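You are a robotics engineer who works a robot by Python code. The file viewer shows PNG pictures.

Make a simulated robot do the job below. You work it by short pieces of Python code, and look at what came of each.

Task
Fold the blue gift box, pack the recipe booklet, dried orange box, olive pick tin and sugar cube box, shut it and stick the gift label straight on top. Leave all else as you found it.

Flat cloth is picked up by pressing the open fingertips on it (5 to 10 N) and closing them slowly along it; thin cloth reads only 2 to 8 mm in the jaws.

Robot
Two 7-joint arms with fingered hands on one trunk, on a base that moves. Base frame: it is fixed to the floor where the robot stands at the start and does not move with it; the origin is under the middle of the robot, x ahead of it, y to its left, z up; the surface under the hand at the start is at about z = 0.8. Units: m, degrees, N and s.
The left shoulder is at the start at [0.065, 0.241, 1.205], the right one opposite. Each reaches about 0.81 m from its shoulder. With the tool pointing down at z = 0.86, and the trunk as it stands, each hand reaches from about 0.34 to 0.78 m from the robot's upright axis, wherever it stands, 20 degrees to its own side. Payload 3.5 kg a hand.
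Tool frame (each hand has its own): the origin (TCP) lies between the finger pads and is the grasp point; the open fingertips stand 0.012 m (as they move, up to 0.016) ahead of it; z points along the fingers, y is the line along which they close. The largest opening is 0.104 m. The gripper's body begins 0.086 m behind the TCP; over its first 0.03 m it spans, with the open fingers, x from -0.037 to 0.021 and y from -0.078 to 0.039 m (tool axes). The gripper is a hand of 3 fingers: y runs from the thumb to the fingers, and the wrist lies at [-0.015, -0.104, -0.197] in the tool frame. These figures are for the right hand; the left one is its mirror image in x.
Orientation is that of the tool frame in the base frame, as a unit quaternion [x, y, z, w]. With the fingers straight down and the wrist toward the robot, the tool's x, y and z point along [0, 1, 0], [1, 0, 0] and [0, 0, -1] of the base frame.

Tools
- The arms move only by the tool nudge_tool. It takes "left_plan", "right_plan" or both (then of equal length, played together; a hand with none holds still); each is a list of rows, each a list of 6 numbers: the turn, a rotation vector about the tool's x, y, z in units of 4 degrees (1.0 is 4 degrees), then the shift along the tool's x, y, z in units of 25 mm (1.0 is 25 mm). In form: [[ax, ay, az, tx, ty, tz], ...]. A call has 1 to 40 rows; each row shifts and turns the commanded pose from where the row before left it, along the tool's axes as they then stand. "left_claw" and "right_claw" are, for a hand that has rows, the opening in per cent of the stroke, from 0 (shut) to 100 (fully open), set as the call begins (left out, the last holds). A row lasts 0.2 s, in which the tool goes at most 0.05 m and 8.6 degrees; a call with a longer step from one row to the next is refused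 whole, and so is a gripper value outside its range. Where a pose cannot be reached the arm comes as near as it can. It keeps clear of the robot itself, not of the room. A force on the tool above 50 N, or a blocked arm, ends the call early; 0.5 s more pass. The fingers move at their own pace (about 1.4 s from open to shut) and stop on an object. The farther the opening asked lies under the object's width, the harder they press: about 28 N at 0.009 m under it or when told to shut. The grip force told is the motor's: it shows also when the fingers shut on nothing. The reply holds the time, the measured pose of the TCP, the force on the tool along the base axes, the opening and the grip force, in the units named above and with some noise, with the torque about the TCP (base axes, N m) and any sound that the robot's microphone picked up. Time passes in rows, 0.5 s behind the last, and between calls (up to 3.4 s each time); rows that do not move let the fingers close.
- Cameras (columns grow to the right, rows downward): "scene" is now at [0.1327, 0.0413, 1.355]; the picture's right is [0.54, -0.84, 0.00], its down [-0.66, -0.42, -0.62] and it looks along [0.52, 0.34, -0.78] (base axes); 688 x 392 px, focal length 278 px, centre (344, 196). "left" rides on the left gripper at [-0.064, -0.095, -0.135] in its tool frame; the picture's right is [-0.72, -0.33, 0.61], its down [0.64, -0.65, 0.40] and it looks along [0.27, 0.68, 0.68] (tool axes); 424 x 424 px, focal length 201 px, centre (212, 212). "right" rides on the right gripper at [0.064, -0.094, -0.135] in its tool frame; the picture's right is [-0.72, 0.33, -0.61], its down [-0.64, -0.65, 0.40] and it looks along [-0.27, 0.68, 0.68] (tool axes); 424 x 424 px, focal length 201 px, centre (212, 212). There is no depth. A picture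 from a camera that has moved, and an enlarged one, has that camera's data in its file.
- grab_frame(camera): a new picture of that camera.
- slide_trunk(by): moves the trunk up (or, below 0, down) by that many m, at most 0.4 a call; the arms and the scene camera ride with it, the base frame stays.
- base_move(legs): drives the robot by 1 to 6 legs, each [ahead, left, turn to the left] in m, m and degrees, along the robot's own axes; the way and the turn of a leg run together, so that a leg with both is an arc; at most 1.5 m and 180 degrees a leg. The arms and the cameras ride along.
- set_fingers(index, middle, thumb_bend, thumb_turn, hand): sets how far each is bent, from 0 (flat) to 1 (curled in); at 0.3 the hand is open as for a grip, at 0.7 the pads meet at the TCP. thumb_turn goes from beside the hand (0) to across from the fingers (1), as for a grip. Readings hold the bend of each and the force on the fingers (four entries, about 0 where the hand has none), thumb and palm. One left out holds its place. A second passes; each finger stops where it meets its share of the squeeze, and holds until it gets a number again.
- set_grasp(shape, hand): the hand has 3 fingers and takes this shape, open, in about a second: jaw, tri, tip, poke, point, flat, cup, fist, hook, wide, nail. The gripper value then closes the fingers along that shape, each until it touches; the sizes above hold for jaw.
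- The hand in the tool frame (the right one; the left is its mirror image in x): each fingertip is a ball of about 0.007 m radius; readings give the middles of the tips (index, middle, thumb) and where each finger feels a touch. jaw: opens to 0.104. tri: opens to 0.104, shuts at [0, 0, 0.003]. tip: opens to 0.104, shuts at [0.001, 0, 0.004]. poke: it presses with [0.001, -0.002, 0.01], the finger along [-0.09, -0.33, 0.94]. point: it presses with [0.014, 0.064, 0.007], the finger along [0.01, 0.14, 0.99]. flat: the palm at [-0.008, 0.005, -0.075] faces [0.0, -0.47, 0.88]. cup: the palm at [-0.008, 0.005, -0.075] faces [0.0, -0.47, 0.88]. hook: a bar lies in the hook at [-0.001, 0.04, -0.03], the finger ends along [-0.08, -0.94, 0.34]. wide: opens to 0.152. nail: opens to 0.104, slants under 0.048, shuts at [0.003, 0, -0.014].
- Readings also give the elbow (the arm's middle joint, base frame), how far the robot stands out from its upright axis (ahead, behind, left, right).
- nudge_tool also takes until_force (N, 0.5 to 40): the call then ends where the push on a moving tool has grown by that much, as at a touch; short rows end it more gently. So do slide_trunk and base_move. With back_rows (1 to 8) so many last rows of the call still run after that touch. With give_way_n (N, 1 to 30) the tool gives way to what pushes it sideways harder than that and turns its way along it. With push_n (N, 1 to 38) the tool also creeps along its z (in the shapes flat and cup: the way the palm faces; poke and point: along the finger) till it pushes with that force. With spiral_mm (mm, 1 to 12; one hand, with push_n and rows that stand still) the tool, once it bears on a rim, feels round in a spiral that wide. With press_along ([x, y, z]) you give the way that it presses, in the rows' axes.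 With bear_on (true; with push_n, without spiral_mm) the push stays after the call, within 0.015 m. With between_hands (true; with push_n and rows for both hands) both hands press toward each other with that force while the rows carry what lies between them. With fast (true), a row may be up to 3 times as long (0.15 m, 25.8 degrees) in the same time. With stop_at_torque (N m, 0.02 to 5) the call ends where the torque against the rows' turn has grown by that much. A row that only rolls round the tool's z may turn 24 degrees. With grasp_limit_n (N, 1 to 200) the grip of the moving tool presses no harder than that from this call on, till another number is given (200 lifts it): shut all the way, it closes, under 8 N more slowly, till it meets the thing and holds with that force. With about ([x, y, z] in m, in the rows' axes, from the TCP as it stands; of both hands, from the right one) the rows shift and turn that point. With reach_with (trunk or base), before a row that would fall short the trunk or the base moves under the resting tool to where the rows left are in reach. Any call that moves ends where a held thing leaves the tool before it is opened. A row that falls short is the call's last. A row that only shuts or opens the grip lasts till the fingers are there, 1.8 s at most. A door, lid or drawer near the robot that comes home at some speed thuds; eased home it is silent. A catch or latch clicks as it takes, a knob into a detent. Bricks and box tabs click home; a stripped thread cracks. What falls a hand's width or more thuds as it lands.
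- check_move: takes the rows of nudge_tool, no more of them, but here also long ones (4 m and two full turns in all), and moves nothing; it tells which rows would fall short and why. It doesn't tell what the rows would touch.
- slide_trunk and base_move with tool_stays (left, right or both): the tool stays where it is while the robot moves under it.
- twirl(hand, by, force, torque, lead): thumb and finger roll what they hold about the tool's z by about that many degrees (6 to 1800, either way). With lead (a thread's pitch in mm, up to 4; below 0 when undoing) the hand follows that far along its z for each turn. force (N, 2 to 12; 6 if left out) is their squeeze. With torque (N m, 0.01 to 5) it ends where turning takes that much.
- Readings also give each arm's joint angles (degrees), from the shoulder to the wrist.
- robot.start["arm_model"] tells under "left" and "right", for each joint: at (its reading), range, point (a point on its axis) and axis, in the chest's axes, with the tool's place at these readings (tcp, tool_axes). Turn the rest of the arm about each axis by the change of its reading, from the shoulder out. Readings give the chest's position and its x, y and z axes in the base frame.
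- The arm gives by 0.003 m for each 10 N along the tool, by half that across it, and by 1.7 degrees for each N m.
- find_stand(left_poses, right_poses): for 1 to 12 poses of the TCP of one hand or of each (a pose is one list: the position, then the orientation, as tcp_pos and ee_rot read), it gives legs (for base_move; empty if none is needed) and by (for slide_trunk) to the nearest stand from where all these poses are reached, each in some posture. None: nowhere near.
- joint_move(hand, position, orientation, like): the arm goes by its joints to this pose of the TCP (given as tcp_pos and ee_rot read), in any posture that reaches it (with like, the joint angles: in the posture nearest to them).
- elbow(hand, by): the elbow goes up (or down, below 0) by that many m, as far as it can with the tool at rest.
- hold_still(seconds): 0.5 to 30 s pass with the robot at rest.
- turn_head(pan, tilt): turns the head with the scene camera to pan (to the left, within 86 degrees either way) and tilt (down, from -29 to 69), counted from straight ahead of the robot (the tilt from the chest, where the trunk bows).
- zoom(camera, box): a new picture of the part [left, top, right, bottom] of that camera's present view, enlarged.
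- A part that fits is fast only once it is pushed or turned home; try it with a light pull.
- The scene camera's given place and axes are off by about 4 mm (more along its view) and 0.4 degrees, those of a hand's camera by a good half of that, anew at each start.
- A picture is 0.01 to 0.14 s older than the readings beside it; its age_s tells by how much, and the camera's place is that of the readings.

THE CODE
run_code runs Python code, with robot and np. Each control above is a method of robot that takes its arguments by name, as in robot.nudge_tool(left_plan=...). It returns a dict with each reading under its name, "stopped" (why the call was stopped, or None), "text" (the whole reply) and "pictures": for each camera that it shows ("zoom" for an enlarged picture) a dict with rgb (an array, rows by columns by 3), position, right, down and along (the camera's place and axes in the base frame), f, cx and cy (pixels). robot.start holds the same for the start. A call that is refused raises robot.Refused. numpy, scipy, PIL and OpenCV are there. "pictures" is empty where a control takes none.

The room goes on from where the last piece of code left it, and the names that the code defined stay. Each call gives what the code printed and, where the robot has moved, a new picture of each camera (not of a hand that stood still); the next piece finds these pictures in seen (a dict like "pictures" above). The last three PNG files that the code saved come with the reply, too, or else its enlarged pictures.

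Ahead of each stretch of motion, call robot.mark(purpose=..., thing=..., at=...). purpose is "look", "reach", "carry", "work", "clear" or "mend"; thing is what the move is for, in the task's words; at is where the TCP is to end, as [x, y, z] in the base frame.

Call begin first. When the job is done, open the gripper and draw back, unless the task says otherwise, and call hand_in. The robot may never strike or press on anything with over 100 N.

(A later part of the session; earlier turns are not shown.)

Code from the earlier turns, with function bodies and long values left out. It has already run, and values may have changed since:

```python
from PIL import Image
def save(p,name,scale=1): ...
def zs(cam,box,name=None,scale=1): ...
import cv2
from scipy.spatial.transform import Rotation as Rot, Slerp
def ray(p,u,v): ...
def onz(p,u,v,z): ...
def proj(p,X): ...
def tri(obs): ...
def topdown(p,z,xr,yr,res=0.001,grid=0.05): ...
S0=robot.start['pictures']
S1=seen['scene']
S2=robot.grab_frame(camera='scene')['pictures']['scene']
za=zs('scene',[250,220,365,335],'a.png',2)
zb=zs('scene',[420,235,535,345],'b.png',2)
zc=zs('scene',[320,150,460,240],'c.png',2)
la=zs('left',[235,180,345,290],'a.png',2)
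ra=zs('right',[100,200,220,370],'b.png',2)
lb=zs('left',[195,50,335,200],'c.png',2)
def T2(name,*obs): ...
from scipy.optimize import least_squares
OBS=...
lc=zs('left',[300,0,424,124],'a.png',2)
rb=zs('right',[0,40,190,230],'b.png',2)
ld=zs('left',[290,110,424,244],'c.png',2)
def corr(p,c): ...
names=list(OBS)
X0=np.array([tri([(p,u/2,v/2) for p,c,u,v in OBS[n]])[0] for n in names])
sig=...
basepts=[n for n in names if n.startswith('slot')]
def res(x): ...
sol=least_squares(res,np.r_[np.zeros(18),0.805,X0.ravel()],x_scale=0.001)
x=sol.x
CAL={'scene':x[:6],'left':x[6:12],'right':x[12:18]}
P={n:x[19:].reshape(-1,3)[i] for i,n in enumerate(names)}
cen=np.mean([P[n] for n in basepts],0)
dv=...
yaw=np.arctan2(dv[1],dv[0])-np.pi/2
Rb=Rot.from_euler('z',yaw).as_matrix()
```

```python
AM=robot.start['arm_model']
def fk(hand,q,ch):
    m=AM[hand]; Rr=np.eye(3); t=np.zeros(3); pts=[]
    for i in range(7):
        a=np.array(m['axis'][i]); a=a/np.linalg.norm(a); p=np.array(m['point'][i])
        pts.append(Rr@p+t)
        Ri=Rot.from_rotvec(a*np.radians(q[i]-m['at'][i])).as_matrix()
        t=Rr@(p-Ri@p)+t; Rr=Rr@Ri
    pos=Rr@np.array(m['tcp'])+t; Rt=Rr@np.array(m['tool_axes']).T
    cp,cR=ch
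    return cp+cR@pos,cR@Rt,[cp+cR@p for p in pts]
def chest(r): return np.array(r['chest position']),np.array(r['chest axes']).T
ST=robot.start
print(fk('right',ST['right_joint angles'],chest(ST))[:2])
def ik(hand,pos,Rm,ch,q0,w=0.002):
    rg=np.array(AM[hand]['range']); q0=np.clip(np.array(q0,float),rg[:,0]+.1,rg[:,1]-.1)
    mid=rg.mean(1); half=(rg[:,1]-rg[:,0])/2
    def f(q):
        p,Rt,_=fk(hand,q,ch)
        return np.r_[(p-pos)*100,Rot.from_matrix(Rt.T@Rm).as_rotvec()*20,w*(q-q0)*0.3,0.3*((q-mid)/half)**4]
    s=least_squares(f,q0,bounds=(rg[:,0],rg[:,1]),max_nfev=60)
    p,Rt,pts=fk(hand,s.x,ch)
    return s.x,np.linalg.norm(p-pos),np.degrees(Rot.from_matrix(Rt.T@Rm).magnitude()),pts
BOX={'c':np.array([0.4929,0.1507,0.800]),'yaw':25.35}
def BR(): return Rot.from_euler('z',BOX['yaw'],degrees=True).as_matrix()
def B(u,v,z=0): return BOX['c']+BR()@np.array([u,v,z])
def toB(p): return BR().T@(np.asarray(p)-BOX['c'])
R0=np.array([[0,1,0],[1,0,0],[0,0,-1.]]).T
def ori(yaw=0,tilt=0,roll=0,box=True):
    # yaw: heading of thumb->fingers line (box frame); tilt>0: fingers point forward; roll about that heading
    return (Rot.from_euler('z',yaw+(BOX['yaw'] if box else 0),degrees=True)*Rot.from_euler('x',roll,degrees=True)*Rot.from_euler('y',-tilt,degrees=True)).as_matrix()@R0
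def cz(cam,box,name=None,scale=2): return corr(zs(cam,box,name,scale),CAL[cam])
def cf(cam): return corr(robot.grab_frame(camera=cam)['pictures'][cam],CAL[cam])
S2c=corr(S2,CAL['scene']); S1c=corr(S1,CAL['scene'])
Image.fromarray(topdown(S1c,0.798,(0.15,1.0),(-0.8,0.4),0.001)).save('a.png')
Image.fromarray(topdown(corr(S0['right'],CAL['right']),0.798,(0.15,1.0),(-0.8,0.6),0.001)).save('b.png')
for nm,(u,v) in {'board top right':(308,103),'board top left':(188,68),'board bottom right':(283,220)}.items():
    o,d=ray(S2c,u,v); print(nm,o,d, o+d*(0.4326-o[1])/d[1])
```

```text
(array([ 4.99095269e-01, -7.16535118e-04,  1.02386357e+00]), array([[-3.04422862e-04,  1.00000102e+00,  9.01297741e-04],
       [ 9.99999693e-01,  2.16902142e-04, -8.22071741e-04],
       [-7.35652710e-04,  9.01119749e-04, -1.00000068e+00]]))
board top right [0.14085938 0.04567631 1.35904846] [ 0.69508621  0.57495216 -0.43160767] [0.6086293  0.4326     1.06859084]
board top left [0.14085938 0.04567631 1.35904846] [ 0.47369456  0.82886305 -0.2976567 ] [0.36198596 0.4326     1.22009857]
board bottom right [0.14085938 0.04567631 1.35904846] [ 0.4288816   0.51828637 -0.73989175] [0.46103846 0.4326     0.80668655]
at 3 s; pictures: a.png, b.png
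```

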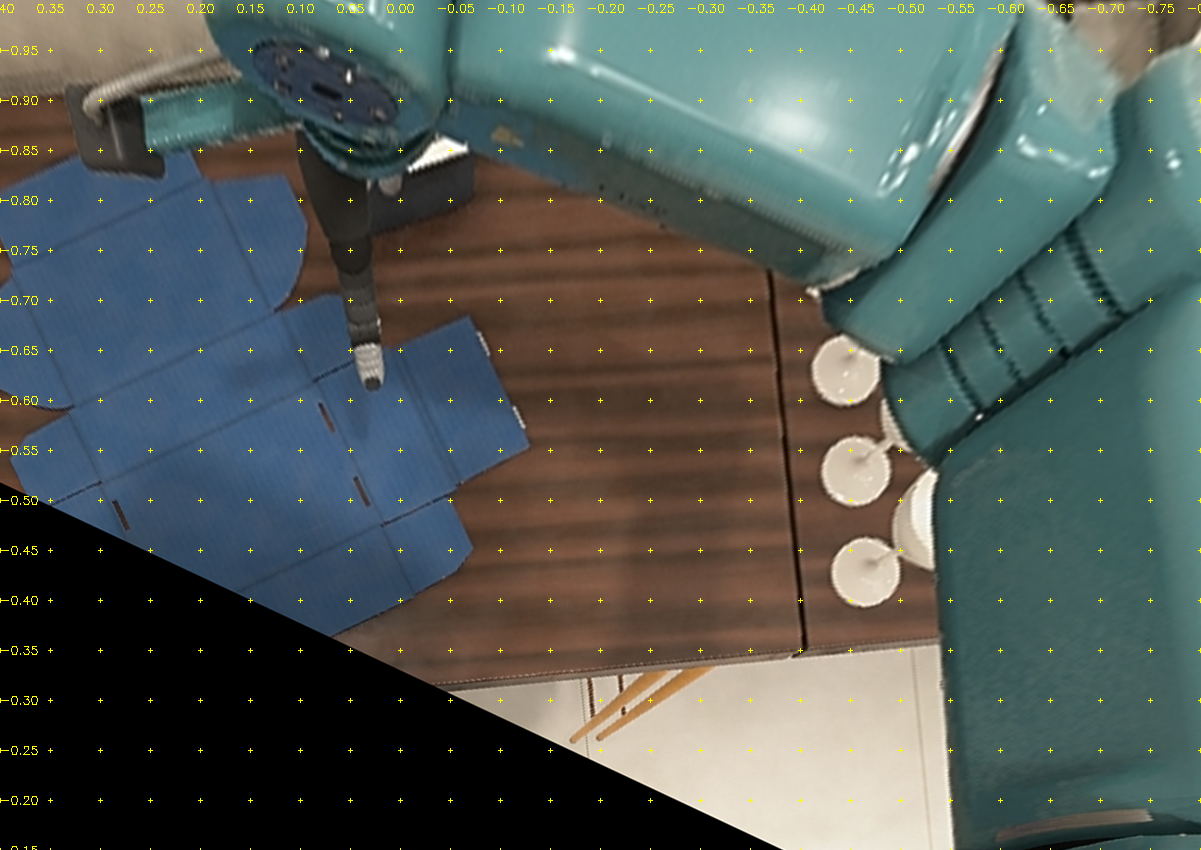

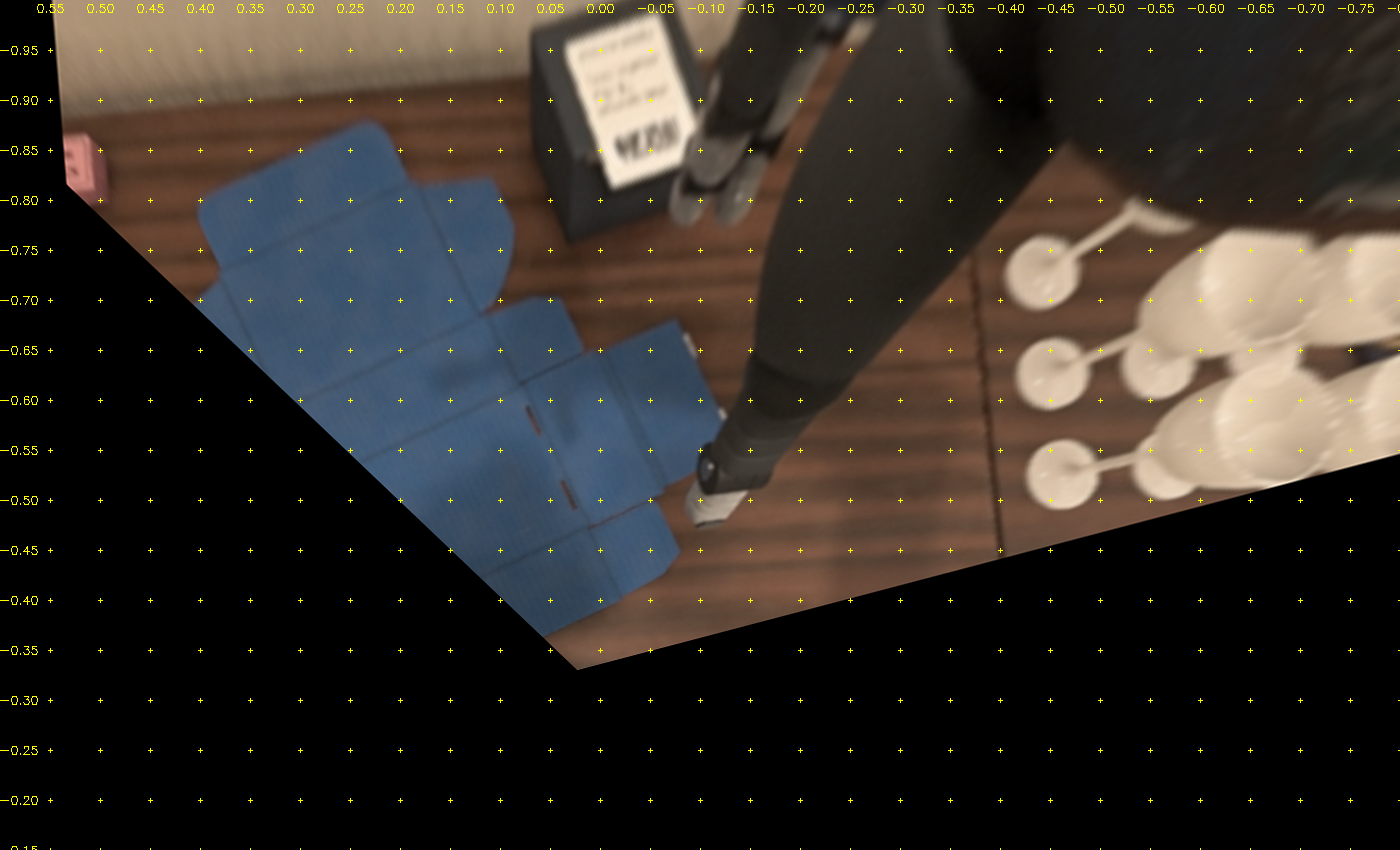

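```python
TH=np.array([0,-0.059,0.002]); FI=np.array([0,0.059,0.004])
def at(pt,Rm,off): return (np.asarray(pt)-Rm@np.asarray(off),Rm)
def stand(x,y,h,dz):
    cp,cR=chest(ST); Rz=Rot.from_euler('z',h,degrees=True).as_matrix()
    return Rz@cp+np.array([x,y,dz]),Rz@cR
seeds=[[40,30,-30,90,-100,60,-60],[30,40,0,90,0,0,0],[30,30,-30,100,60,-60,60],[30,30,30,100,60,-60,0],[60,20,-60,100,-130,80,-90],[20,30,40,110,-60,60,0]]
def best(hand,pose,ch):
    out=[]
    for s in seeds:
        q,ep,er,pts=ik(hand,pose[0],pose[1],ch,s,w=0.0005)
        rg=np.array(AM[hand]['range']); m=np.min(np.minimum(q-rg[:,0],rg[:,1]-q))
        out.append((ep*1000+er*3-min(m,30)*0.02,q,ep,er,m,pts))
    return sorted(out,key=lambda a:a[0])[0]
KP={
'R front scoop':('right',at(B(-0.165,-0.05,0.006),ori(0,35),TH)),
'R front over':('right',at(B(-0.055,-0.05,0.055),ori(0,20),TH)),
'R wing scoop':('right',at(B(0,-0.29,0.006),ori(90,35),TH)),
'R wing top':('right',at(B(0,-0.12,0.12),ori(90,10),TH)),
'R lid scoop':('right',at(B(0.385,-0.05,0.006),ori(0,-30),FI)),
'R lid scoop0':('right',at(B(0.385,-0.05,0.006),ori(0,0),FI)),
'R lid top':('right',at(B(0.0,-0.05,0.26),ori(0,20),FI)),
'L hold':('left',at(B(0,0.06,0.01),ori(-90,0),[0,0,0])),
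'L hold45':('left',at(B(0,0.06,0.01),ori(-45,0),[0,0,0])),
'L wing scoop':('left',at(B(0,0.29,0.006),ori(-90,35),TH)),
}
import time
for stn in [(0,0,0,0),(0,0,0,0.12),(0.04,-0.06,25,0.1)]:
    t0=time.time(); ch=stand(*stn); print('stand',stn)
    for n,(h,p) in KP.items():
        b=best(h,p,ch); print(' ',n,np.round(b[1]),'err %.1f mm %.1f deg margin %.0f'%(b[2]*1000,b[3],b[4]),'elbow',np.round(b[5][3],2),'wrist',np.round(b[5][5],2))
    print(time.time()-t0)
```

```text
stand (0, 0, 0, 0)
  R front scoop [ 18.  17. -67. 113. -40. -53.  60.] err 0.0 mm 0.0 deg margin 31 elbow [ 0.13 -0.3   0.92] wrist [ 0.23 -0.04  0.94]
  R front over [ 57.   7. -79.  93.   1. -65.  64.] err 0.0 mm 0.0 deg margin 30 elbow [ 0.3  -0.25  1.02] wrist [0.37 0.02 1.03]
  R wing scoop [ 76.   6. -96.  11. -21.  86.  59.] err 44.7 mm 14.3 deg margin 9 elbow [ 0.35 -0.24  1.09] wrist [ 0.6  -0.25  0.98]
  R wing top [ 86.  -9. -86.  26. -52.  77.  92.] err 0.1 mm 0.0 deg margin 14 elbow [ 0.35 -0.16  1.15] wrist [ 0.59 -0.02  1.11]
  R lid scoop [  81.  -23.  -90.   16. -114.   32. -154.] err 201.2 mm 39.7 deg margin 0 elbow [ 0.32 -0.1   1.13] wrist [0.55 0.06 1.06]
  R lid scoop0 [  75.  -23.  -90.   15. -139.   18. -136.] err 178.2 mm 21.2 deg margin 0 elbow [ 0.31 -0.1   1.1 ] wrist [0.53 0.05 1.01]
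  R lid top [ 99.  13. -94. 118.  33. -79.  88.] err 0.0 mm 0.0 deg margin 26 elbow [ 0.37 -0.28  1.21] wrist [ 0.32 -0.    1.19]
  L hold [ 44.  50. -54.  98.  78. -53. -34.] err 0.0 mm 0.0 deg margin 46 elbow [0.2  0.46 1.05] wrist [0.44 0.31 1.01]
  L hold45 [ 39.  51. -58. 113.  30. -57.  40.] err 0.0 mm 0.0 deg margin 31 elbow [0.19 0.46 1.04] wrist [0.37 0.25 1.01]
  L wing scoop [ 14.  76. -43.  80. -11.  59.  57.] err 0.0 mm 0.0 deg margin 56 elbow [0.1  0.53 1.11] wrist [0.32 0.56 0.94]
14.8746497631073
stand (0, 0, 0, 0.12)
  R front scoop [ 16.  13. -69.  87. -64. -39.  88.] err 0.0 mm 0.0 deg margin 36 elbow [ 0.12 -0.28  1.03] wrist [ 0.23 -0.04  0.94]
  R front over [ 46.   3. -80.  73. -14. -47.  70.] err 0.0 mm 0.0 deg margin 26 elbow [ 0.26 -0.23  1.09] wrist [0.37 0.02 1.03]
  R wing scoop [ 65.   5. -81.  11. -39.  74.  52.] err 70.0 mm 21.8 deg margin 9 elbow [ 0.32 -0.24  1.17] wrist [ 0.56 -0.24  1.02]
  R wing top [ 74. -15. -88.  12. -54.  70.  77.] err 12.4 mm 3.8 deg margin 8 elbow [ 0.33 -0.13  1.22] wrist [ 0.57 -0.03  1.12]
  R lid scoop [ 72. -23. -90.  13.  56. -25.  30.] err 239.5 mm 39.1 deg margin 0 elbow [ 0.31 -0.1   1.21] wrist [0.52 0.05 1.11]
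  R lid scoop0 [  67.  -23.  -93.   12. -155.   14. -122.] err 226.8 mm 19.5 deg margin 0 elbow [ 0.29 -0.1   1.19] wrist [0.5  0.04 1.06]
  R lid top [ 58.  12. -78. 112.   3. -79.  64.] err 0.0 mm 0.0 deg margin 32 elbow [ 0.3  -0.28  1.14] wrist [ 0.32 -0.    1.19]
  L hold [ 31.  35. -43.  76.  73. -50. -55.] err 0.0 mm 0.0 deg margin 58 elbow [0.19 0.4  1.1 ] wrist [0.44 0.31 1.01]
  L hold45 [ 24.  38. -49.  92.  21. -43.  29.] err 0.0 mm 0.0 deg margin 52 elbow [0.16 0.41 1.09] wrist [0.37 0.25 1.01]
  L wing scoop [ 28.  55. -61.  46. -10.  71.  45.] err 0.0 mm 0.0 deg margin 44 elbow [0.15 0.47 1.15] wrist [0.32 0.56 0.94]
18.204405784606934
stand (0.04, -0.06, 25, 0.1)
  R front scoop [  1.  16. -59. 100. -71. -59.  88.] err 0.0 mm 0.0 deg margin 39 elbow [ 0.21 -0.31  1.01] wrist [ 0.23 -0.04  0.94]
  R front over [ 25.  15. -57.  98. -27. -66.  66.] err 0.0 mm 0.0 deg margin 38 elbow [ 0.32 -0.25  1.03] wrist [0.37 0.02 1.03]
  R wing scoop [ 56.  24. -61.  12. -42.  89.  51.] err 13.6 mm 4.4 deg margin 10 elbow [ 0.44 -0.25  1.13] wrist [ 0.67 -0.24  0.96]
  R wing top [ 54.  26. -56.  76.  91. -64. -62.] err 0.0 mm 0.0 deg margin 49 elbow [ 0.44 -0.26  1.13] wrist [ 0.59 -0.02  1.11]
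  R lid scoop [  75.   -7.  -93.   11. -107.   32. -149.] err 153.1 mm 30.7 deg margin 9 elbow [ 0.42 -0.08  1.19] wrist [0.63 0.08 1.09]
  R lid scoop0 [  70.   -8. -100.   11. -136.   18. -120.] err 131.7 mm 14.5 deg margin 9 elbow [ 0.41 -0.08  1.17] wrist [0.6  0.08 1.04]
  R lid top [ 17.   1. -43. 130. -29. -91.  31.] err 0.0 mm 0.0 deg margin 14 elbow [ 0.26 -0.21  1.01] wrist [ 0.32 -0.    1.19]
  L hold [ 52.  15. -62.  53.  84. -57. -71.] err 0.0 mm 0.0 deg margin 38 elbow [0.17 0.33 1.1 ] wrist [0.44 0.31 1.01]
  L hold45 [ 42.  23. -63.  79.  38. -43.   5.] err 0.0 mm 0.0 deg margin 46 elbow [0.12 0.34 1.08] wrist [0.37 0.25 1.01]
  L wing scoop [ 53.  22. -26.  12. -75.  92.  53.] err 11.6 mm 3.7 deg margin 10 elbow [0.16 0.37 1.12] wrist [0.3  0.54 0.96]
14.444148540496826
at 3 s; pictures: none, as the robot has not moved
```

```python
def pose(r,h): return np.array(r[h+'_tcp_pos']),Rot.from_quat(r[h+'_ee_rot']).as_matrix()
pl,Rl=pose(ST,'left'); pr,Rr_=pose(ST,'right')
def zoomat(cam,X,w,name,marks=(),scale=2):
    p=cf(cam); u,v=proj(p,X); h=w*p['rgb'].shape[0]/p['rgb'].shape[1]
    W,H=p['rgb'].shape[1],p['rgb'].shape[0]
    l=float(np.clip(u-w/2,0,W-w)); t=float(np.clip(v-h/2,0,H-h))
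    z=cz(cam,[l,t,l+w,t+h])
    im=np.array(Image.fromarray(z['rgb'].astype(np.uint8)).resize((int(W*scale),int(H*scale)),Image.LANCZOS))
    for m in marks:
        a=proj(z,m)*scale
        if np.ndim(a)==1: cv2.drawMarker(im,(int(a[0]),int(a[1])),(255,0,0),cv2.MARKER_CROSS,10,1)
        else: cv2.polylines(im,[a.astype(np.int32)],False,(255,255,0),1)
    if name: Image.fromarray(im).save(name)
    return z
c=pl+Rl@np.array([0.0002,-0.0587,0.0019])
circ=lambda c,R_,r:np.array([c+R_@np.array([0,r*np.cos(a),r*np.sin(a)]) for a in np.linspace(0,2*np.pi,30)])
n1=zoomat('scene',c,60,'a.png',[c,circ(c,Rl,0.007),np.array([c,c-Rl[:,2]*0.03])])
n2=zoomat('left',c,60,'b.png',[c,circ(c,Rl,0.007),np.array([c,c-Rl[:,2]*0.03])])
c2=pl+Rl@np.array([-0.0052, 0.0582, 0.0034])
n3=zoomat('scene',c2,60,'c.png',[c2,circ(c2,Rl,0.007),np.array([c2,c2-Rl[:,2]*0.03])])
```

```text
at 3 s; pictures: a.png, b.png, c.png
```

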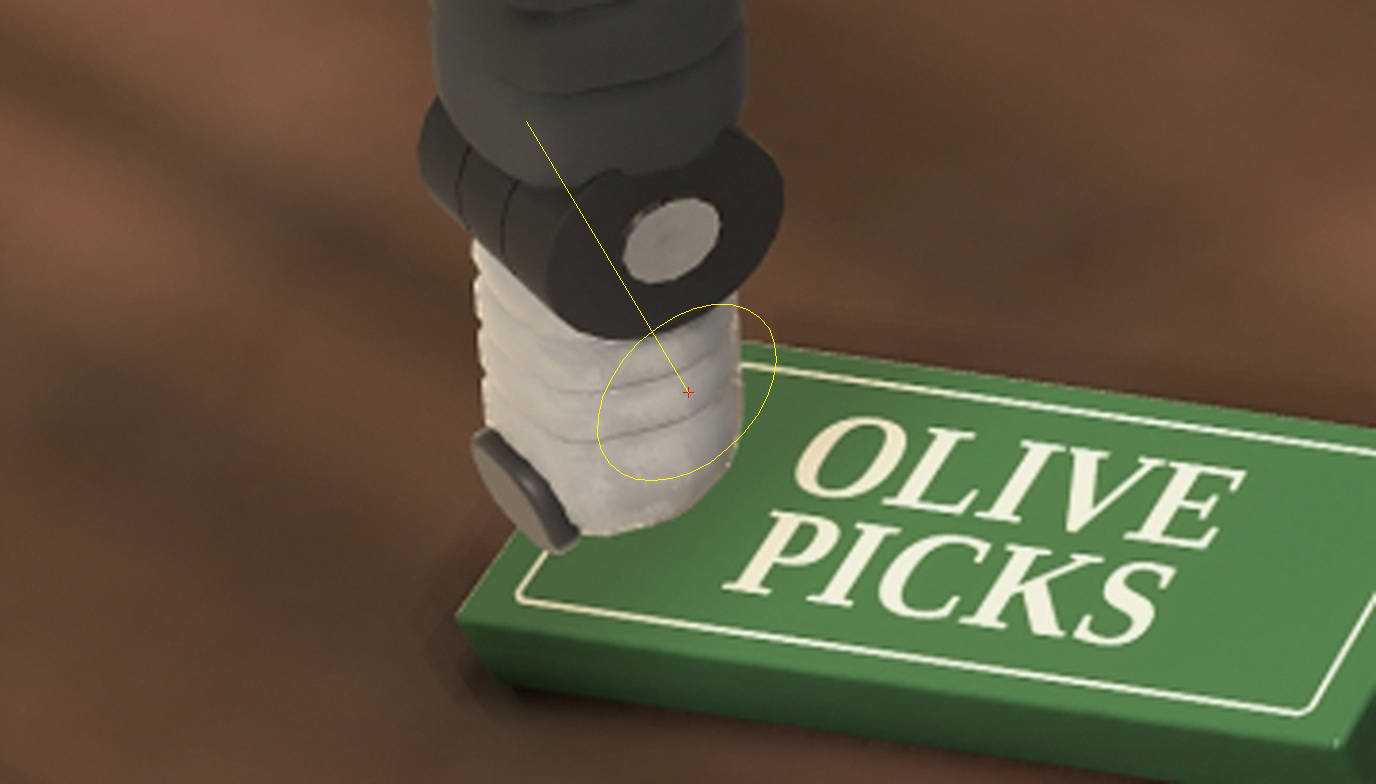

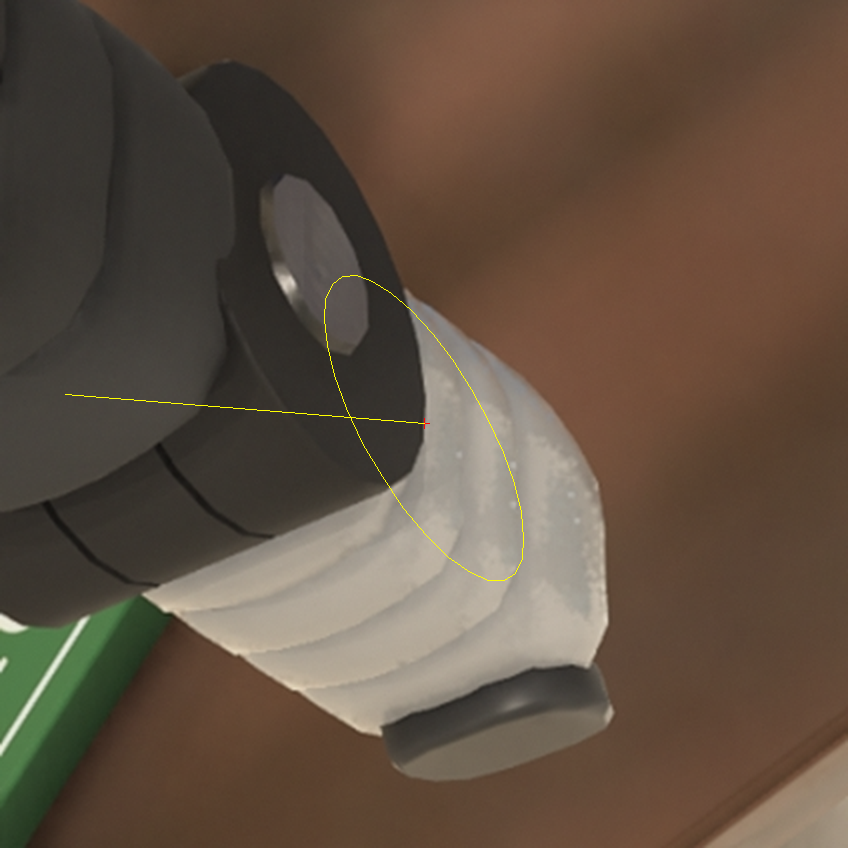

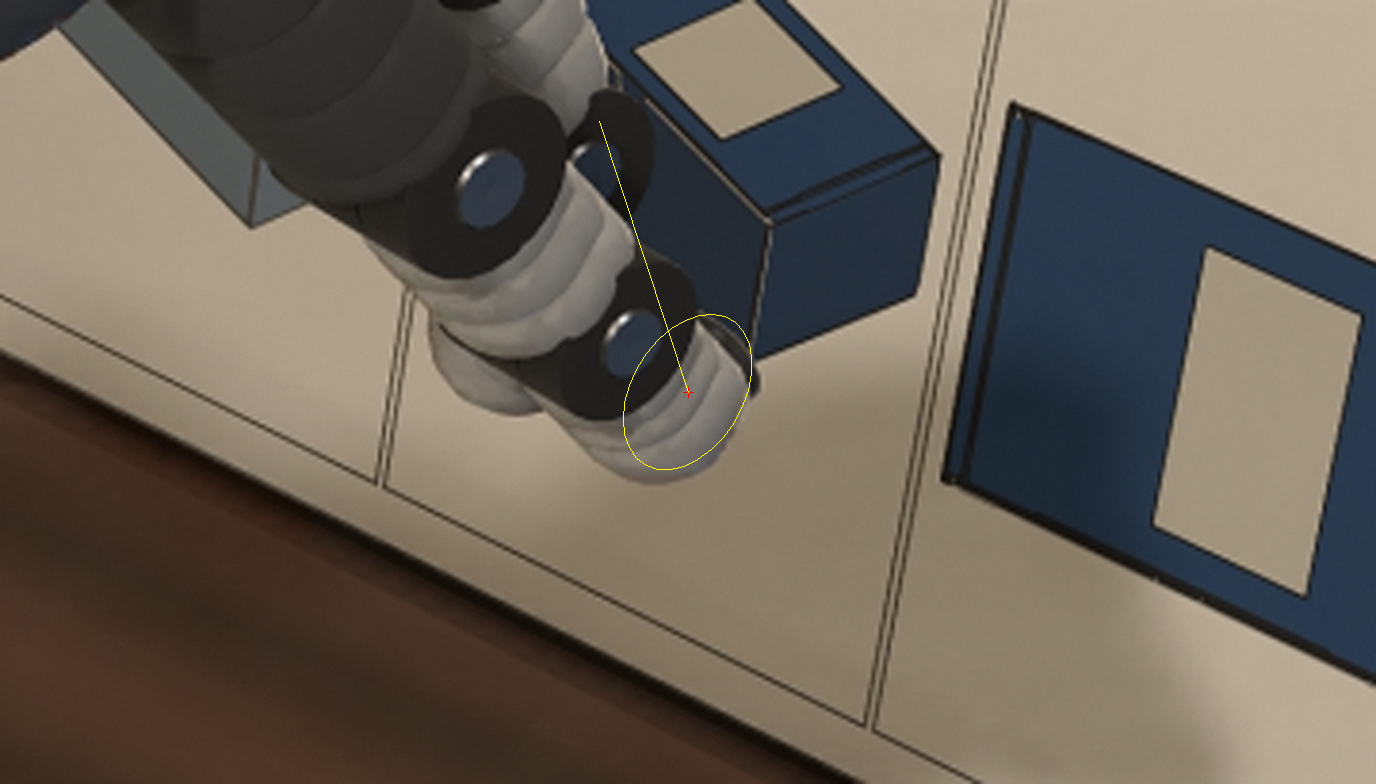

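```python
from scipy.interpolate import PchipInterpolator
LAST=dict(ST); CMD={h:pose(ST,h) for h in ('left','right')}
def upd(r):
    LAST.update({k:v for k,v in r.items() if k not in('pictures',)}); return r
def sync(h): CMD[h]=pose(LAST,h)
def path(start,wps,n=None,vmax=0.035,wmax=7.0,ease=True,smooth=True):
    """poses from start through the waypoints, n rows"""
    ps=[start]+list(wps)
    Pp=np.array([p[0] for p in ps]); Rs=Rot.from_matrix(np.array([p[1] for p in ps]))
    d=np.maximum(np.linalg.norm(np.diff(Pp,axis=0),axis=1)/vmax,np.degrees((Rs[:-1].inv()*Rs[1:]).magnitude())/wmax)
    d=np.maximum(d,1e-3); s=np.r_[0,np.cumsum(d)]
    if n is None: n=int(np.ceil(s[-1]*(1.15 if ease else 1)))+(1 if ease else 0)
    w=np.ones(n)
    if ease and n>=4: w[0]=w[-1]=0.45; w[1]=w[-2]=0.85
    t=np.cumsum(w)/w.sum()*s[-1]; t=np.minimum(t,s[-1])
    pos=PchipInterpolator(s,Pp)(t) if smooth and len(ps)>2 else np.array([np.interp(t,s,Pp[:,i]) for i in range(3)]).T
    rr=Slerp(s,Rs)(t).as_matrix()
    return list(zip(pos,rr))
def rows(start,ps):
    out=[]; p,Rm=start
    for q,Q in ps:
        out.append([float(a) for a in np.r_[np.degrees(Rot.from_matrix(Rm.T@Q).as_rotvec())/4,Rm.T@(q-p)/0.025]]); p,Rm=q,Q
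    return out
def plans(L,Rr,n,**kw):
    W={h:w for h,w in (('left',L),('right',Rr)) if w is not None}
    if n is None: n=max(len(path(CMD[h],w,None,**kw)) for h,w in W.items())
    return {h:path(CMD[h],w,n,**kw) for h,w in W.items()}
def show(r,hs=('left','right')):
    print('t',r['time_s'],'stopped:',r['stopped'])
    for h in hs:
        p,Rm=pose(r,h); e=p-CMD[h][0]
        print(' ',h,'B',np.round(toB(p)*1000,1),'err',np.round(BR().T@e*1000,1),'%.1fdeg'%np.degrees(Rot.from_matrix(Rm.T@CMD[h][1]).magnitude()),'F(B)',np.round(BR().T@np.array(r[h+'_ft_force']),1),'w',r[h+'_gripper_width'],'g',r[h+'_gripper_force'],'ff',r[h+'_finger forces'],'q',np.round(r[h+'_joint angles']).astype(int).tolist())
    known=set(ST.keys())
    for k in r:
        if k not in known: print('  ',k,r[k])
    ex=[l for l in r['text'].split('\n') if not any(l.startswith(k+':') for k in r)]
    if ex: print('  |',' | '.join(ex))
def chk(L=None,Rr=None,n=None,**kw):
    pl=plans(L,Rr,n,**kw)
    r=robot.check_move(**{h+'_plan':rows(CMD[h],ps) for h,ps in pl.items()}); print(r['text']); return r
def go(L=None,Rr=None,n=None,vmax=0.035,wmax=7.0,ease=True,smooth=True,tail=0,quiet=False,**kw):
    pl=plans(L,Rr,n,vmax=vmax,wmax=wmax,ease=ease,smooth=smooth)
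    a={h+'_plan':rows(CMD[h],ps)+[[0.]*6]*tail for h,ps in pl.items()}
    r=upd(robot.nudge_tool(**a,**kw))
    for h,ps in pl.items(): CMD[h]=ps[-1]
    if not quiet: show(r,list(pl))
    if r['stopped'] or 'push_n' in kw or 'give_way_n' in kw:
        for h in pl: sync(h)
    return r
Lh=(B(0.01,0.07,0.035),ori(-90,0))
Rs0=(B(-0.152,-0.06,0.04),ori(0,7))
c=chk([Lh],[Rs0])
print(c.keys())
c=chk(None,[Rs0,(B(-0.152,-0.06,0.0),ori(0,7)),(B(-0.12,-0.06,0.05),ori(0,7)),(B(-0.03,-0.06,0.06),ori(0,7))])
```

```text
every row is in reach
left fingertips at the last pose, as now bent (base frame): [[0.491, 0.164, 0.833], [0.507, 0.17, 0.832], [0.447, 0.272, 0.833]]
right fingertips at the last pose, as now bent (base frame): [[0.431, 0.062, 0.844], [0.44, 0.047, 0.844], [0.329, 0.006, 0.831]]
dict_keys(['stopped', 'text', 'every row is in reach', 'left fingertips at the last pose, as now bent (base frame)', 'right fingertips at the last pose, as now bent (base frame)', 'pictures'])
every row is in reach
right fingertips at the last pose, as now bent (base frame): [[0.541, 0.114, 0.864], [0.55, 0.099, 0.863], [0.439, 0.059, 0.851]]
at 3 s; pictures: scene
```

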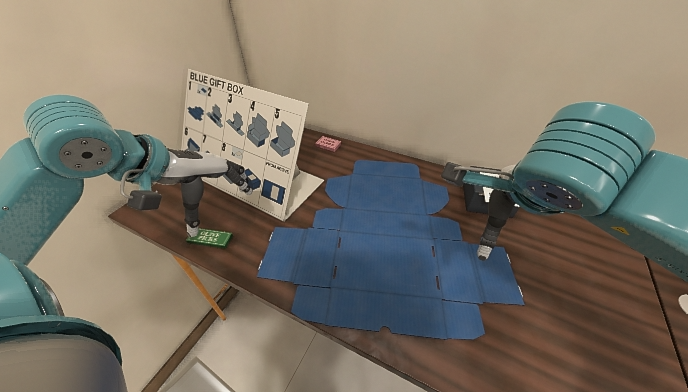

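```python
Rs0=(B(-0.152,-0.06,0.075),ori(0,7))
q1,ep,er,pts=ik('right',*Rs0,chest(LAST),[30,15,-60,100,-20,-60,60]); print(np.round(q1),ep,er,pts[3])
q0=np.array(LAST['right_joint angles'])
for t in np.linspace(0,1,11):
    p,Rm,pts=fk('right',q0+(q1-q0)*t,chest(LAST)); print(round(t,1),np.round(p,3),'cam',np.round(p+Rm@[0.064,-0.094,-0.135],3),'wrist',np.round(pts[5],3))
```

```text
[ 44.  17. -74. 124.   5. -89.  57.] 3.6055276233072345e-05 0.002440959091883298 [ 0.24973421 -0.30277355  0.9733199 ]
0.0 [ 4.990e-01 -1.000e-03  1.024e+00] cam [0.405 0.063 1.159] wrist [ 0.394 -0.016  1.221]
0.1 [0.432 0.086 1.006] cam [0.384 0.081 1.175] wrist [ 0.387 -0.017  1.199]
0.2 [0.361 0.151 1.034] cam [0.381 0.081 1.195] wrist [ 0.379 -0.019  1.179]
0.3 [0.316 0.188 1.095] cam [0.397 0.069 1.198] wrist [ 0.369 -0.02   1.159]
0.4 [0.316 0.197 1.161] cam [0.417 0.053 1.174] wrist [ 0.358 -0.022  1.141]
0.5 [0.356 0.186 1.2  ] cam [0.424 0.04  1.126] wrist [ 0.345 -0.024  1.123]
0.6 [0.415 0.164 1.192] cam [0.405 0.035 1.072] wrist [ 0.332 -0.026  1.108]
0.7 [0.463 0.137 1.136] cam [0.365 0.035 1.03 ] wrist [ 0.318 -0.029  1.093]
0.8 [0.477 0.107 1.049] cam [0.319 0.038 1.008] wrist [ 0.303 -0.031  1.08 ]
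0.9 [0.448 0.073 0.953] cam [0.281 0.042 1.002] wrist [ 0.288 -0.034  1.068]
1.0 [0.381 0.031 0.875] cam [0.255 0.042 0.998] wrist [ 0.272 -0.037  1.058]
at 3 s; pictures: none, as the robot has not moved
```

```python
robot.mark(purpose='reach',thing='front wall of the blue gift box',at=B(-0.152,-0.06,0.03).tolist())
r=upd(robot.joint_move(hand='right',position=Rs0[0].tolist(),orientation=Rot.from_matrix(Rs0[1]).as_quat().tolist(),like=[44,17,-74,124,5,-89,57]))
CMD['right']=Rs0; show(r,['right'])
r=upd(robot.set_grasp(shape='nail',hand='right')); print(r['right_fingertips'],r['right_bend'])
robot.mark(purpose='reach',thing='base and front wall of the blue gift box',at=B(0.01,0.07,0.03).tolist())
r=go([(B(0.0,0.12,0.10),ori(-75,0)),(B(0.01,0.07,0.028),ori(-90,0))],[(B(-0.152,-0.06,0.025),ori(0,7))],right_claw=43)
print(r['right_fingertips'],r['right_bend'])
p,Rm=pose(r,'right'); tips=[p+Rm@np.array(t) for t in r['right_fingertips']]
zoomat('right',(tips[0]+tips[2])/2,160,'a.png',tips)
zoomat('scene',(tips[0]+tips[2])/2,120,'b.png',tips)
```

```text
t 7.8 stopped: None
  right B [-151.7  -60.7   74.8] err [ 0.3 -0.7 -0.2] 0.2deg F(B) [-0.1 -0.4  0.1] w 0.1038 g 0.0 ff [0.0, 0.1, 0.0, 0.0, 0.1, 0.0] q [42, 16, -72, 124, 4, -89, 54]
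[[0.0001, 0.0581, 0.0022], [-0.0091, -0.0036, -0.0458], [0.0003, -0.0588, 0.0024]] [0.31, 0.92, 0.3, 0.97]
t 11.8 stopped: None
  left B [10.1 71.1 28.8] err [0.1 1.1 0.8] 0.2deg F(B) [-0.1  0.8  0.2] w 0.1039 g 0.2 ff [0.1, 0.0, 0.0, 0.1, 0.0, 0.1] q [33, 43, -32, 98, 72, -68, -39]
  right B [-152.2  -59.9   24.8] err [-0.2  0.1 -0.2] 0.2deg F(B) [-0.1  0.4 -1.2] w 0.0448 g 0.1 ff [0.0, 0.0, 0.1, 0.0, 0.1, 0.0] q [39, 18, -75, 117, 0, -80, 56]
   left joints allow a turn about the tool's z of [150.0, -150.0]
   right joints allow a turn about the tool's z of [60.0, -240.0]
[[0.0015, 0.0292, -0.0137], [-0.0083, -0.0036, -0.0471], [0.0011, -0.0313, -0.0156]] [0.62, 0.93, 0.4, 1.0]
at 12 s; pictures: scene, right, left, a.png, b.png
```

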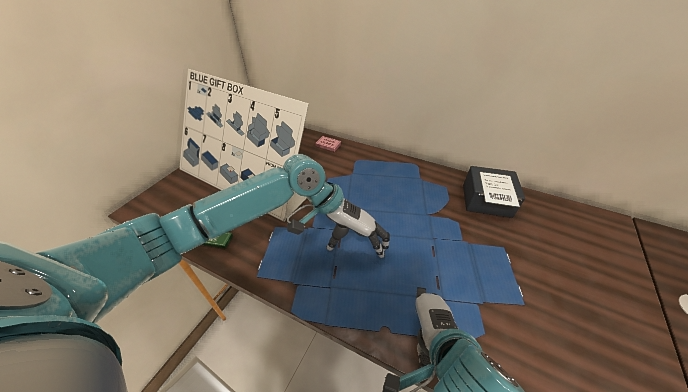

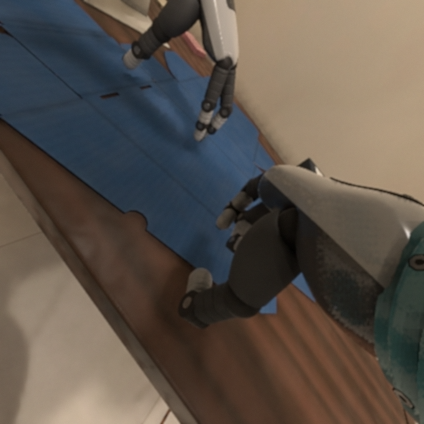

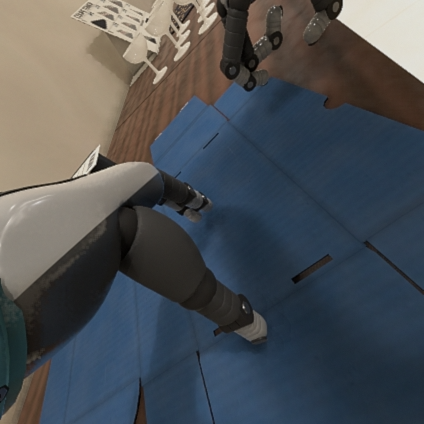

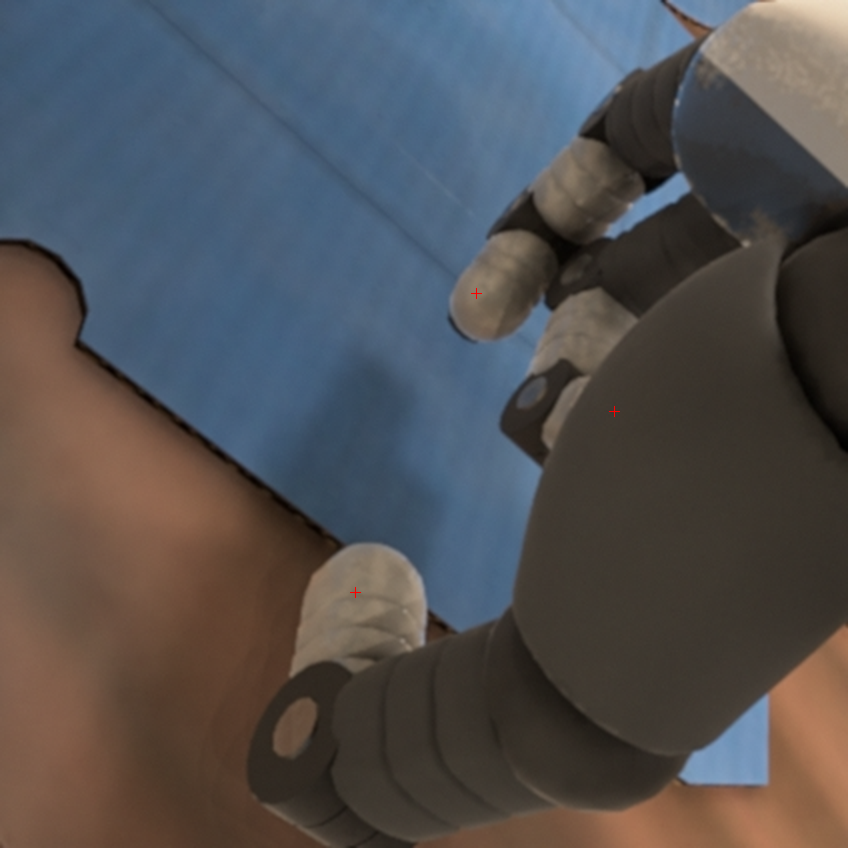

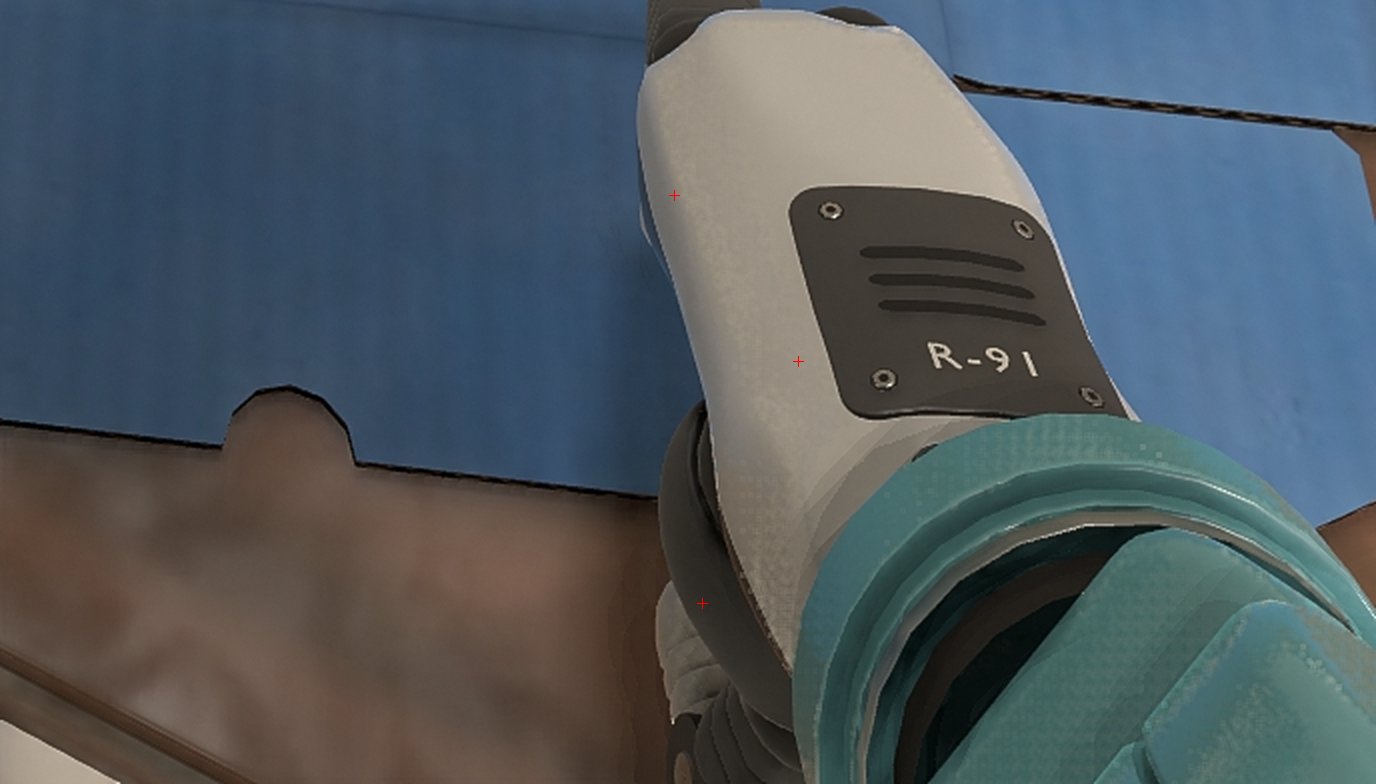

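```python
robot.mark(purpose='work',thing='hold the blue gift box down',at=B(0.01,0.07,0.01).tolist())
r=go([(B(0.01,0.07,0.002),ori(-90,0))],n=8,ease=False,until_force=8)
print(r['left_fingertips'],r['text'][-600:])
def tipsof(h):
    p,Rm=pose(LAST,h); return [p+Rm@np.array(t) for t in LAST[h+'_fingertips']]
tips=tipsof('right'); print([np.round(toB(t)*1000,1) for t in tips],[np.round(toB(t)*1000,1) for t in tipsof('left')])
zoomat('left',(tips[0]+tips[2])/2,130,'a.png',tips)
zs('scene',[175,125,265,195],'b.png',2);
```

```text
t 13.8 stopped: stopped in row 8 (left hand): the force on the tool changed by as much as was asked; the commanded pose now lies on the row's line, as far along as the tool got
  left B [10.8 69.7 14.6] err [ 0.8 -0.3 12.6] 0.7deg F(B) [-0.3  1.9  2.4] w 0.1039 g 0.0 ff [0.1, 2.6, 0.1, 0.0, 0.0, 0.0] q [32, 42, -32, 96, 71, -66, -41]
   left_touch [None, [0.008, 0.0622, 0.0121], None]
   left joints allow a turn about the tool's z of [150.0, -150.0]
   stopped in row 8 (left hand) the force on the tool changed by as much as was asked; the commanded pose now lies on the row's line, as far along as the tool got
[[-0.0052, 0.0582, 0.0034], [0.0111, 0.0589, 0.0047], [0.0002, -0.0587, 0.0019]] joint angles: [38.6, 18.2, -75.1, 117.4, -0.5, -80.6, 56.3]
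right_elbow: [0.2215, -0.3094, 0.9596]
left joints allow a turn about the tool's z of: [150.0, -150.0]
trunk travel left (down, up): [-0.302, 0.452]
robot x, y, heading: [0.0012, 0.0005, -0.1]
stands out: [0.523, 0.24, 0.509, 0.369]
chest position: [0.0448, 0.0002, 1.2073]
chest axes: [[0.9921, 0.0, -0.1258], [0.0, 1.0, 0.0], [0.1258, 0.0, 0.9921]]
head pan, tilt: [31.9, 44.1]
stopped in row 8 (left hand): the force on the tool changed by as much as was asked; the commanded pose now lies on the row's line, as far along as the tool got
[array([-125.2,  -58.2,   42.2]), array([-161.9,  -68.1,   71.3]), array([-185.5,  -58.7,   36.6])] [array([ 5.5, 11.5, 11.8]), array([21.8, 10.7, 10.6]), array([ 11. , 128.4,  12. ])]
at 14 s; pictures: scene, left, a.png, b.png
```

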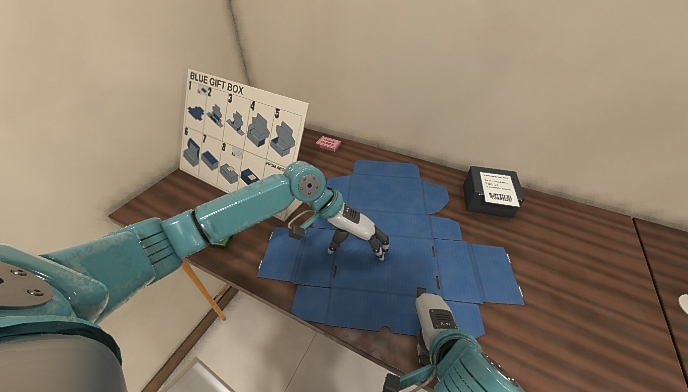

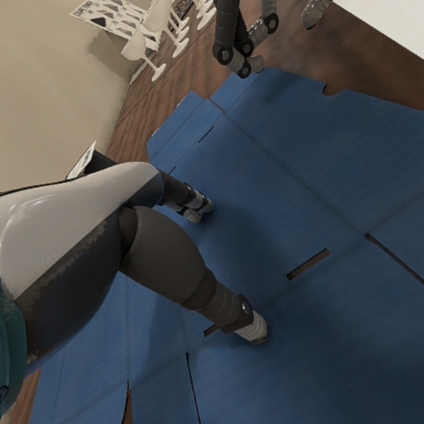

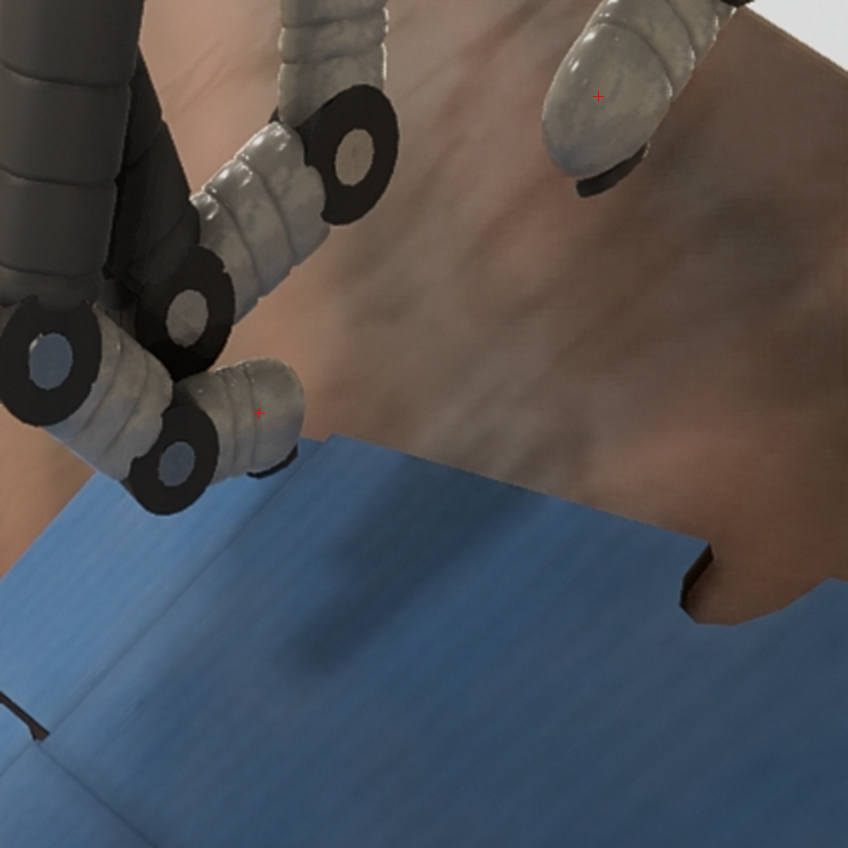

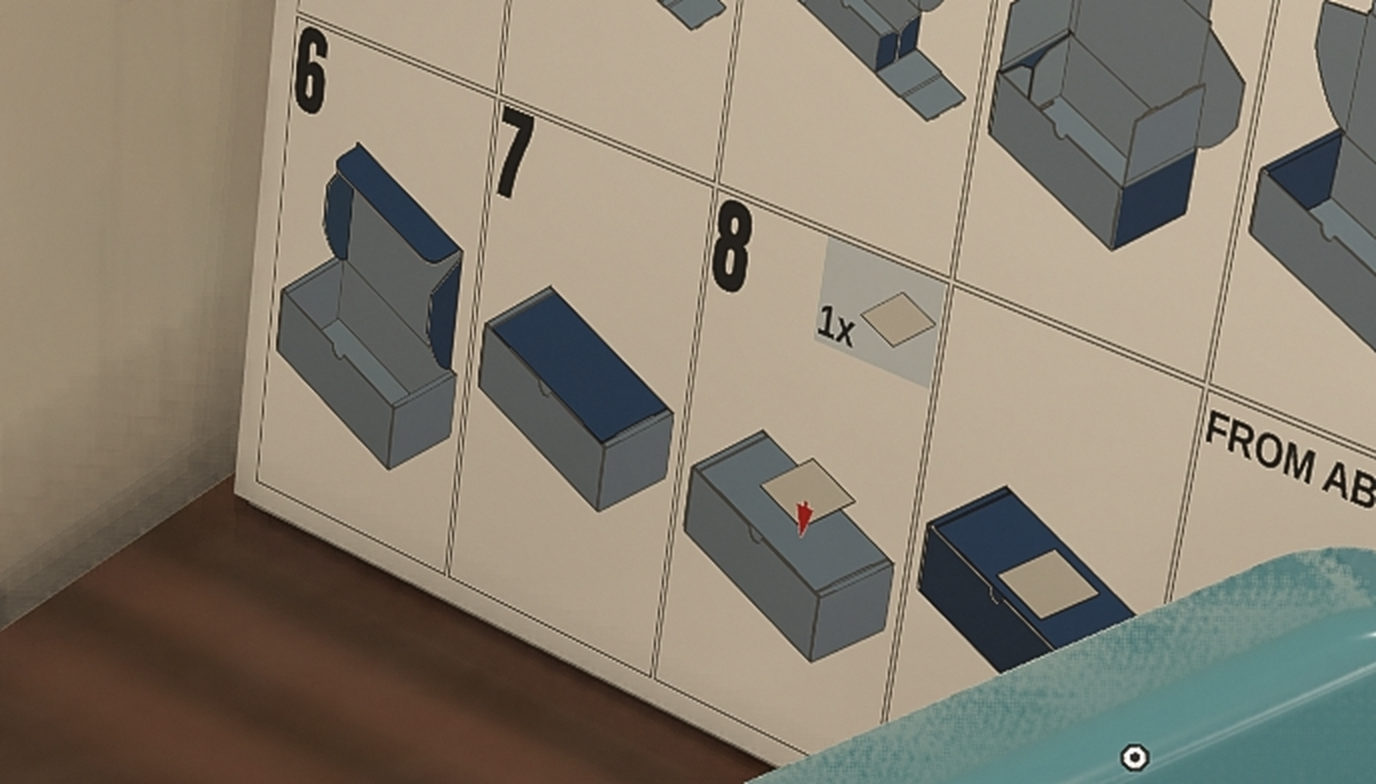

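```python
def res2(x): return np.r_[res(x),(x[18]-0.8025)/0.0004]
sol=least_squares(res2,sol.x,x_scale=0.001); x=sol.x; CAL={'scene':x[:6],'left':x[6:12],'right':x[12:18]}
P={n:x[19:].reshape(-1,3)[i] for i,n in enumerate(names)}
cen=np.mean([P[n] for n in basepts],0)
dv=sum(P[a]-P[b] for a,b in [('slotBL_b','slotBR_b'),('slotBL_f','slotBR_f'),('slotFL_b','slotFR_b'),('slotFL_f','slotFR_f')])
BOX['c']=np.array([cen[0],cen[1],0.8]); BOX['yaw']=np.degrees(np.arctan2(dv[1],dv[0])-np.pi/2); print(sol.cost,BOX)
for n in ['fwR','Lin_back','Rin_back','Rout_back','lidFR','earFR1','slotFR_f']: print(n,np.round(toB(P[n])*1000,1))
r=upd(robot.nudge_tool(left_plan=[[0.]*6]*3,push_n=12,bear_on=True)); sync('left'); show(r,['left'])
robot.mark(purpose='reach',thing='front wall of the blue gift box',at=B(-0.139,-0.06,0.0).tolist())
r=go(None,[(B(-0.141,-0.06,0.008),ori(0,7)),(B(-0.139,-0.06,-0.008),ori(0,7))],n=9,ease=False,until_force=3)
tips=tipsof('right'); print([np.round(toB(t)*1000,1) for t in tips])
zoomat('left',tips[2],90,'a.png',tips);
```

```text
23.373080867127037 {'c': array([0.49198787, 0.15094113, 0.8       ]), 'yaw': np.float64(25.35069233819753)}
fwR [-156.  -116.4    2.4]
Lin_back [ 70.6 282.6   3.6]
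Rin_back [  70.8 -282.6    3. ]
Rout_back [  78.8 -199.3    2.2]
lidFR [ 308.6 -108.3    1. ]
earFR1 [-138.2 -188.8    2. ]
slotFR_f [ -56.4 -112.6    2.4]
t 14.8 stopped: None
  left B [12.  68.6 12.1] err [0. 0. 0.] 0.0deg F(B) [-0.1  1.3  8.4] w 0.103 g 0.0 ff [0.0, 8.0, 0.1, 0.0, 1.0, 0.1] q [32, 42, -32, 96, 72, -65, -41]
   left_mean force [-0.3, 1.07, 7.03]
   left_still pressing with 12
   left_touch [None, [0.0088, 0.0618, 0.0106], [0.0001, -0.0596, 0.0077]]
   right_mean force [0.12, -0.3, 0.2]
   left joints allow a turn about the tool's z of [150.0, -160.0]
t 17.2 stopped: stopped in row 9 (right hand): the force on the tool changed by as much as was asked; the commanded pose now lies on the row's line, as far along as the tool got
  right B [-141.2  -60.5   -2.2] err [-2.2 -0.5  5.8] 0.2deg F(B) [-0.4  0.2  0. ] w 0.0448 g 0.0 ff [0.1, 0.0, 0.0, 0.1, 0.1, 0.0] q [37, 17, -76, 111, -2, -75, 57]
   left_still pressing with 12
   left_touch [None, [0.0101, 0.0617, 0.0106], [-0.0019, -0.0611, 0.0082]]
   right joints allow a turn about the tool's z of [60.0, -230.0]
   stopped in row 9 (right hand) the force on the tool changed by as much as was asked; the commanded pose now lies on the row's line, as far along as the tool got
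[array([-113.9,  -59. ,   15. ]), array([-150.6,  -68.9,   44.1]), array([-174.2,  -59.5,    9.4])]
at 18 s; pictures: scene, right, left, a.png
```

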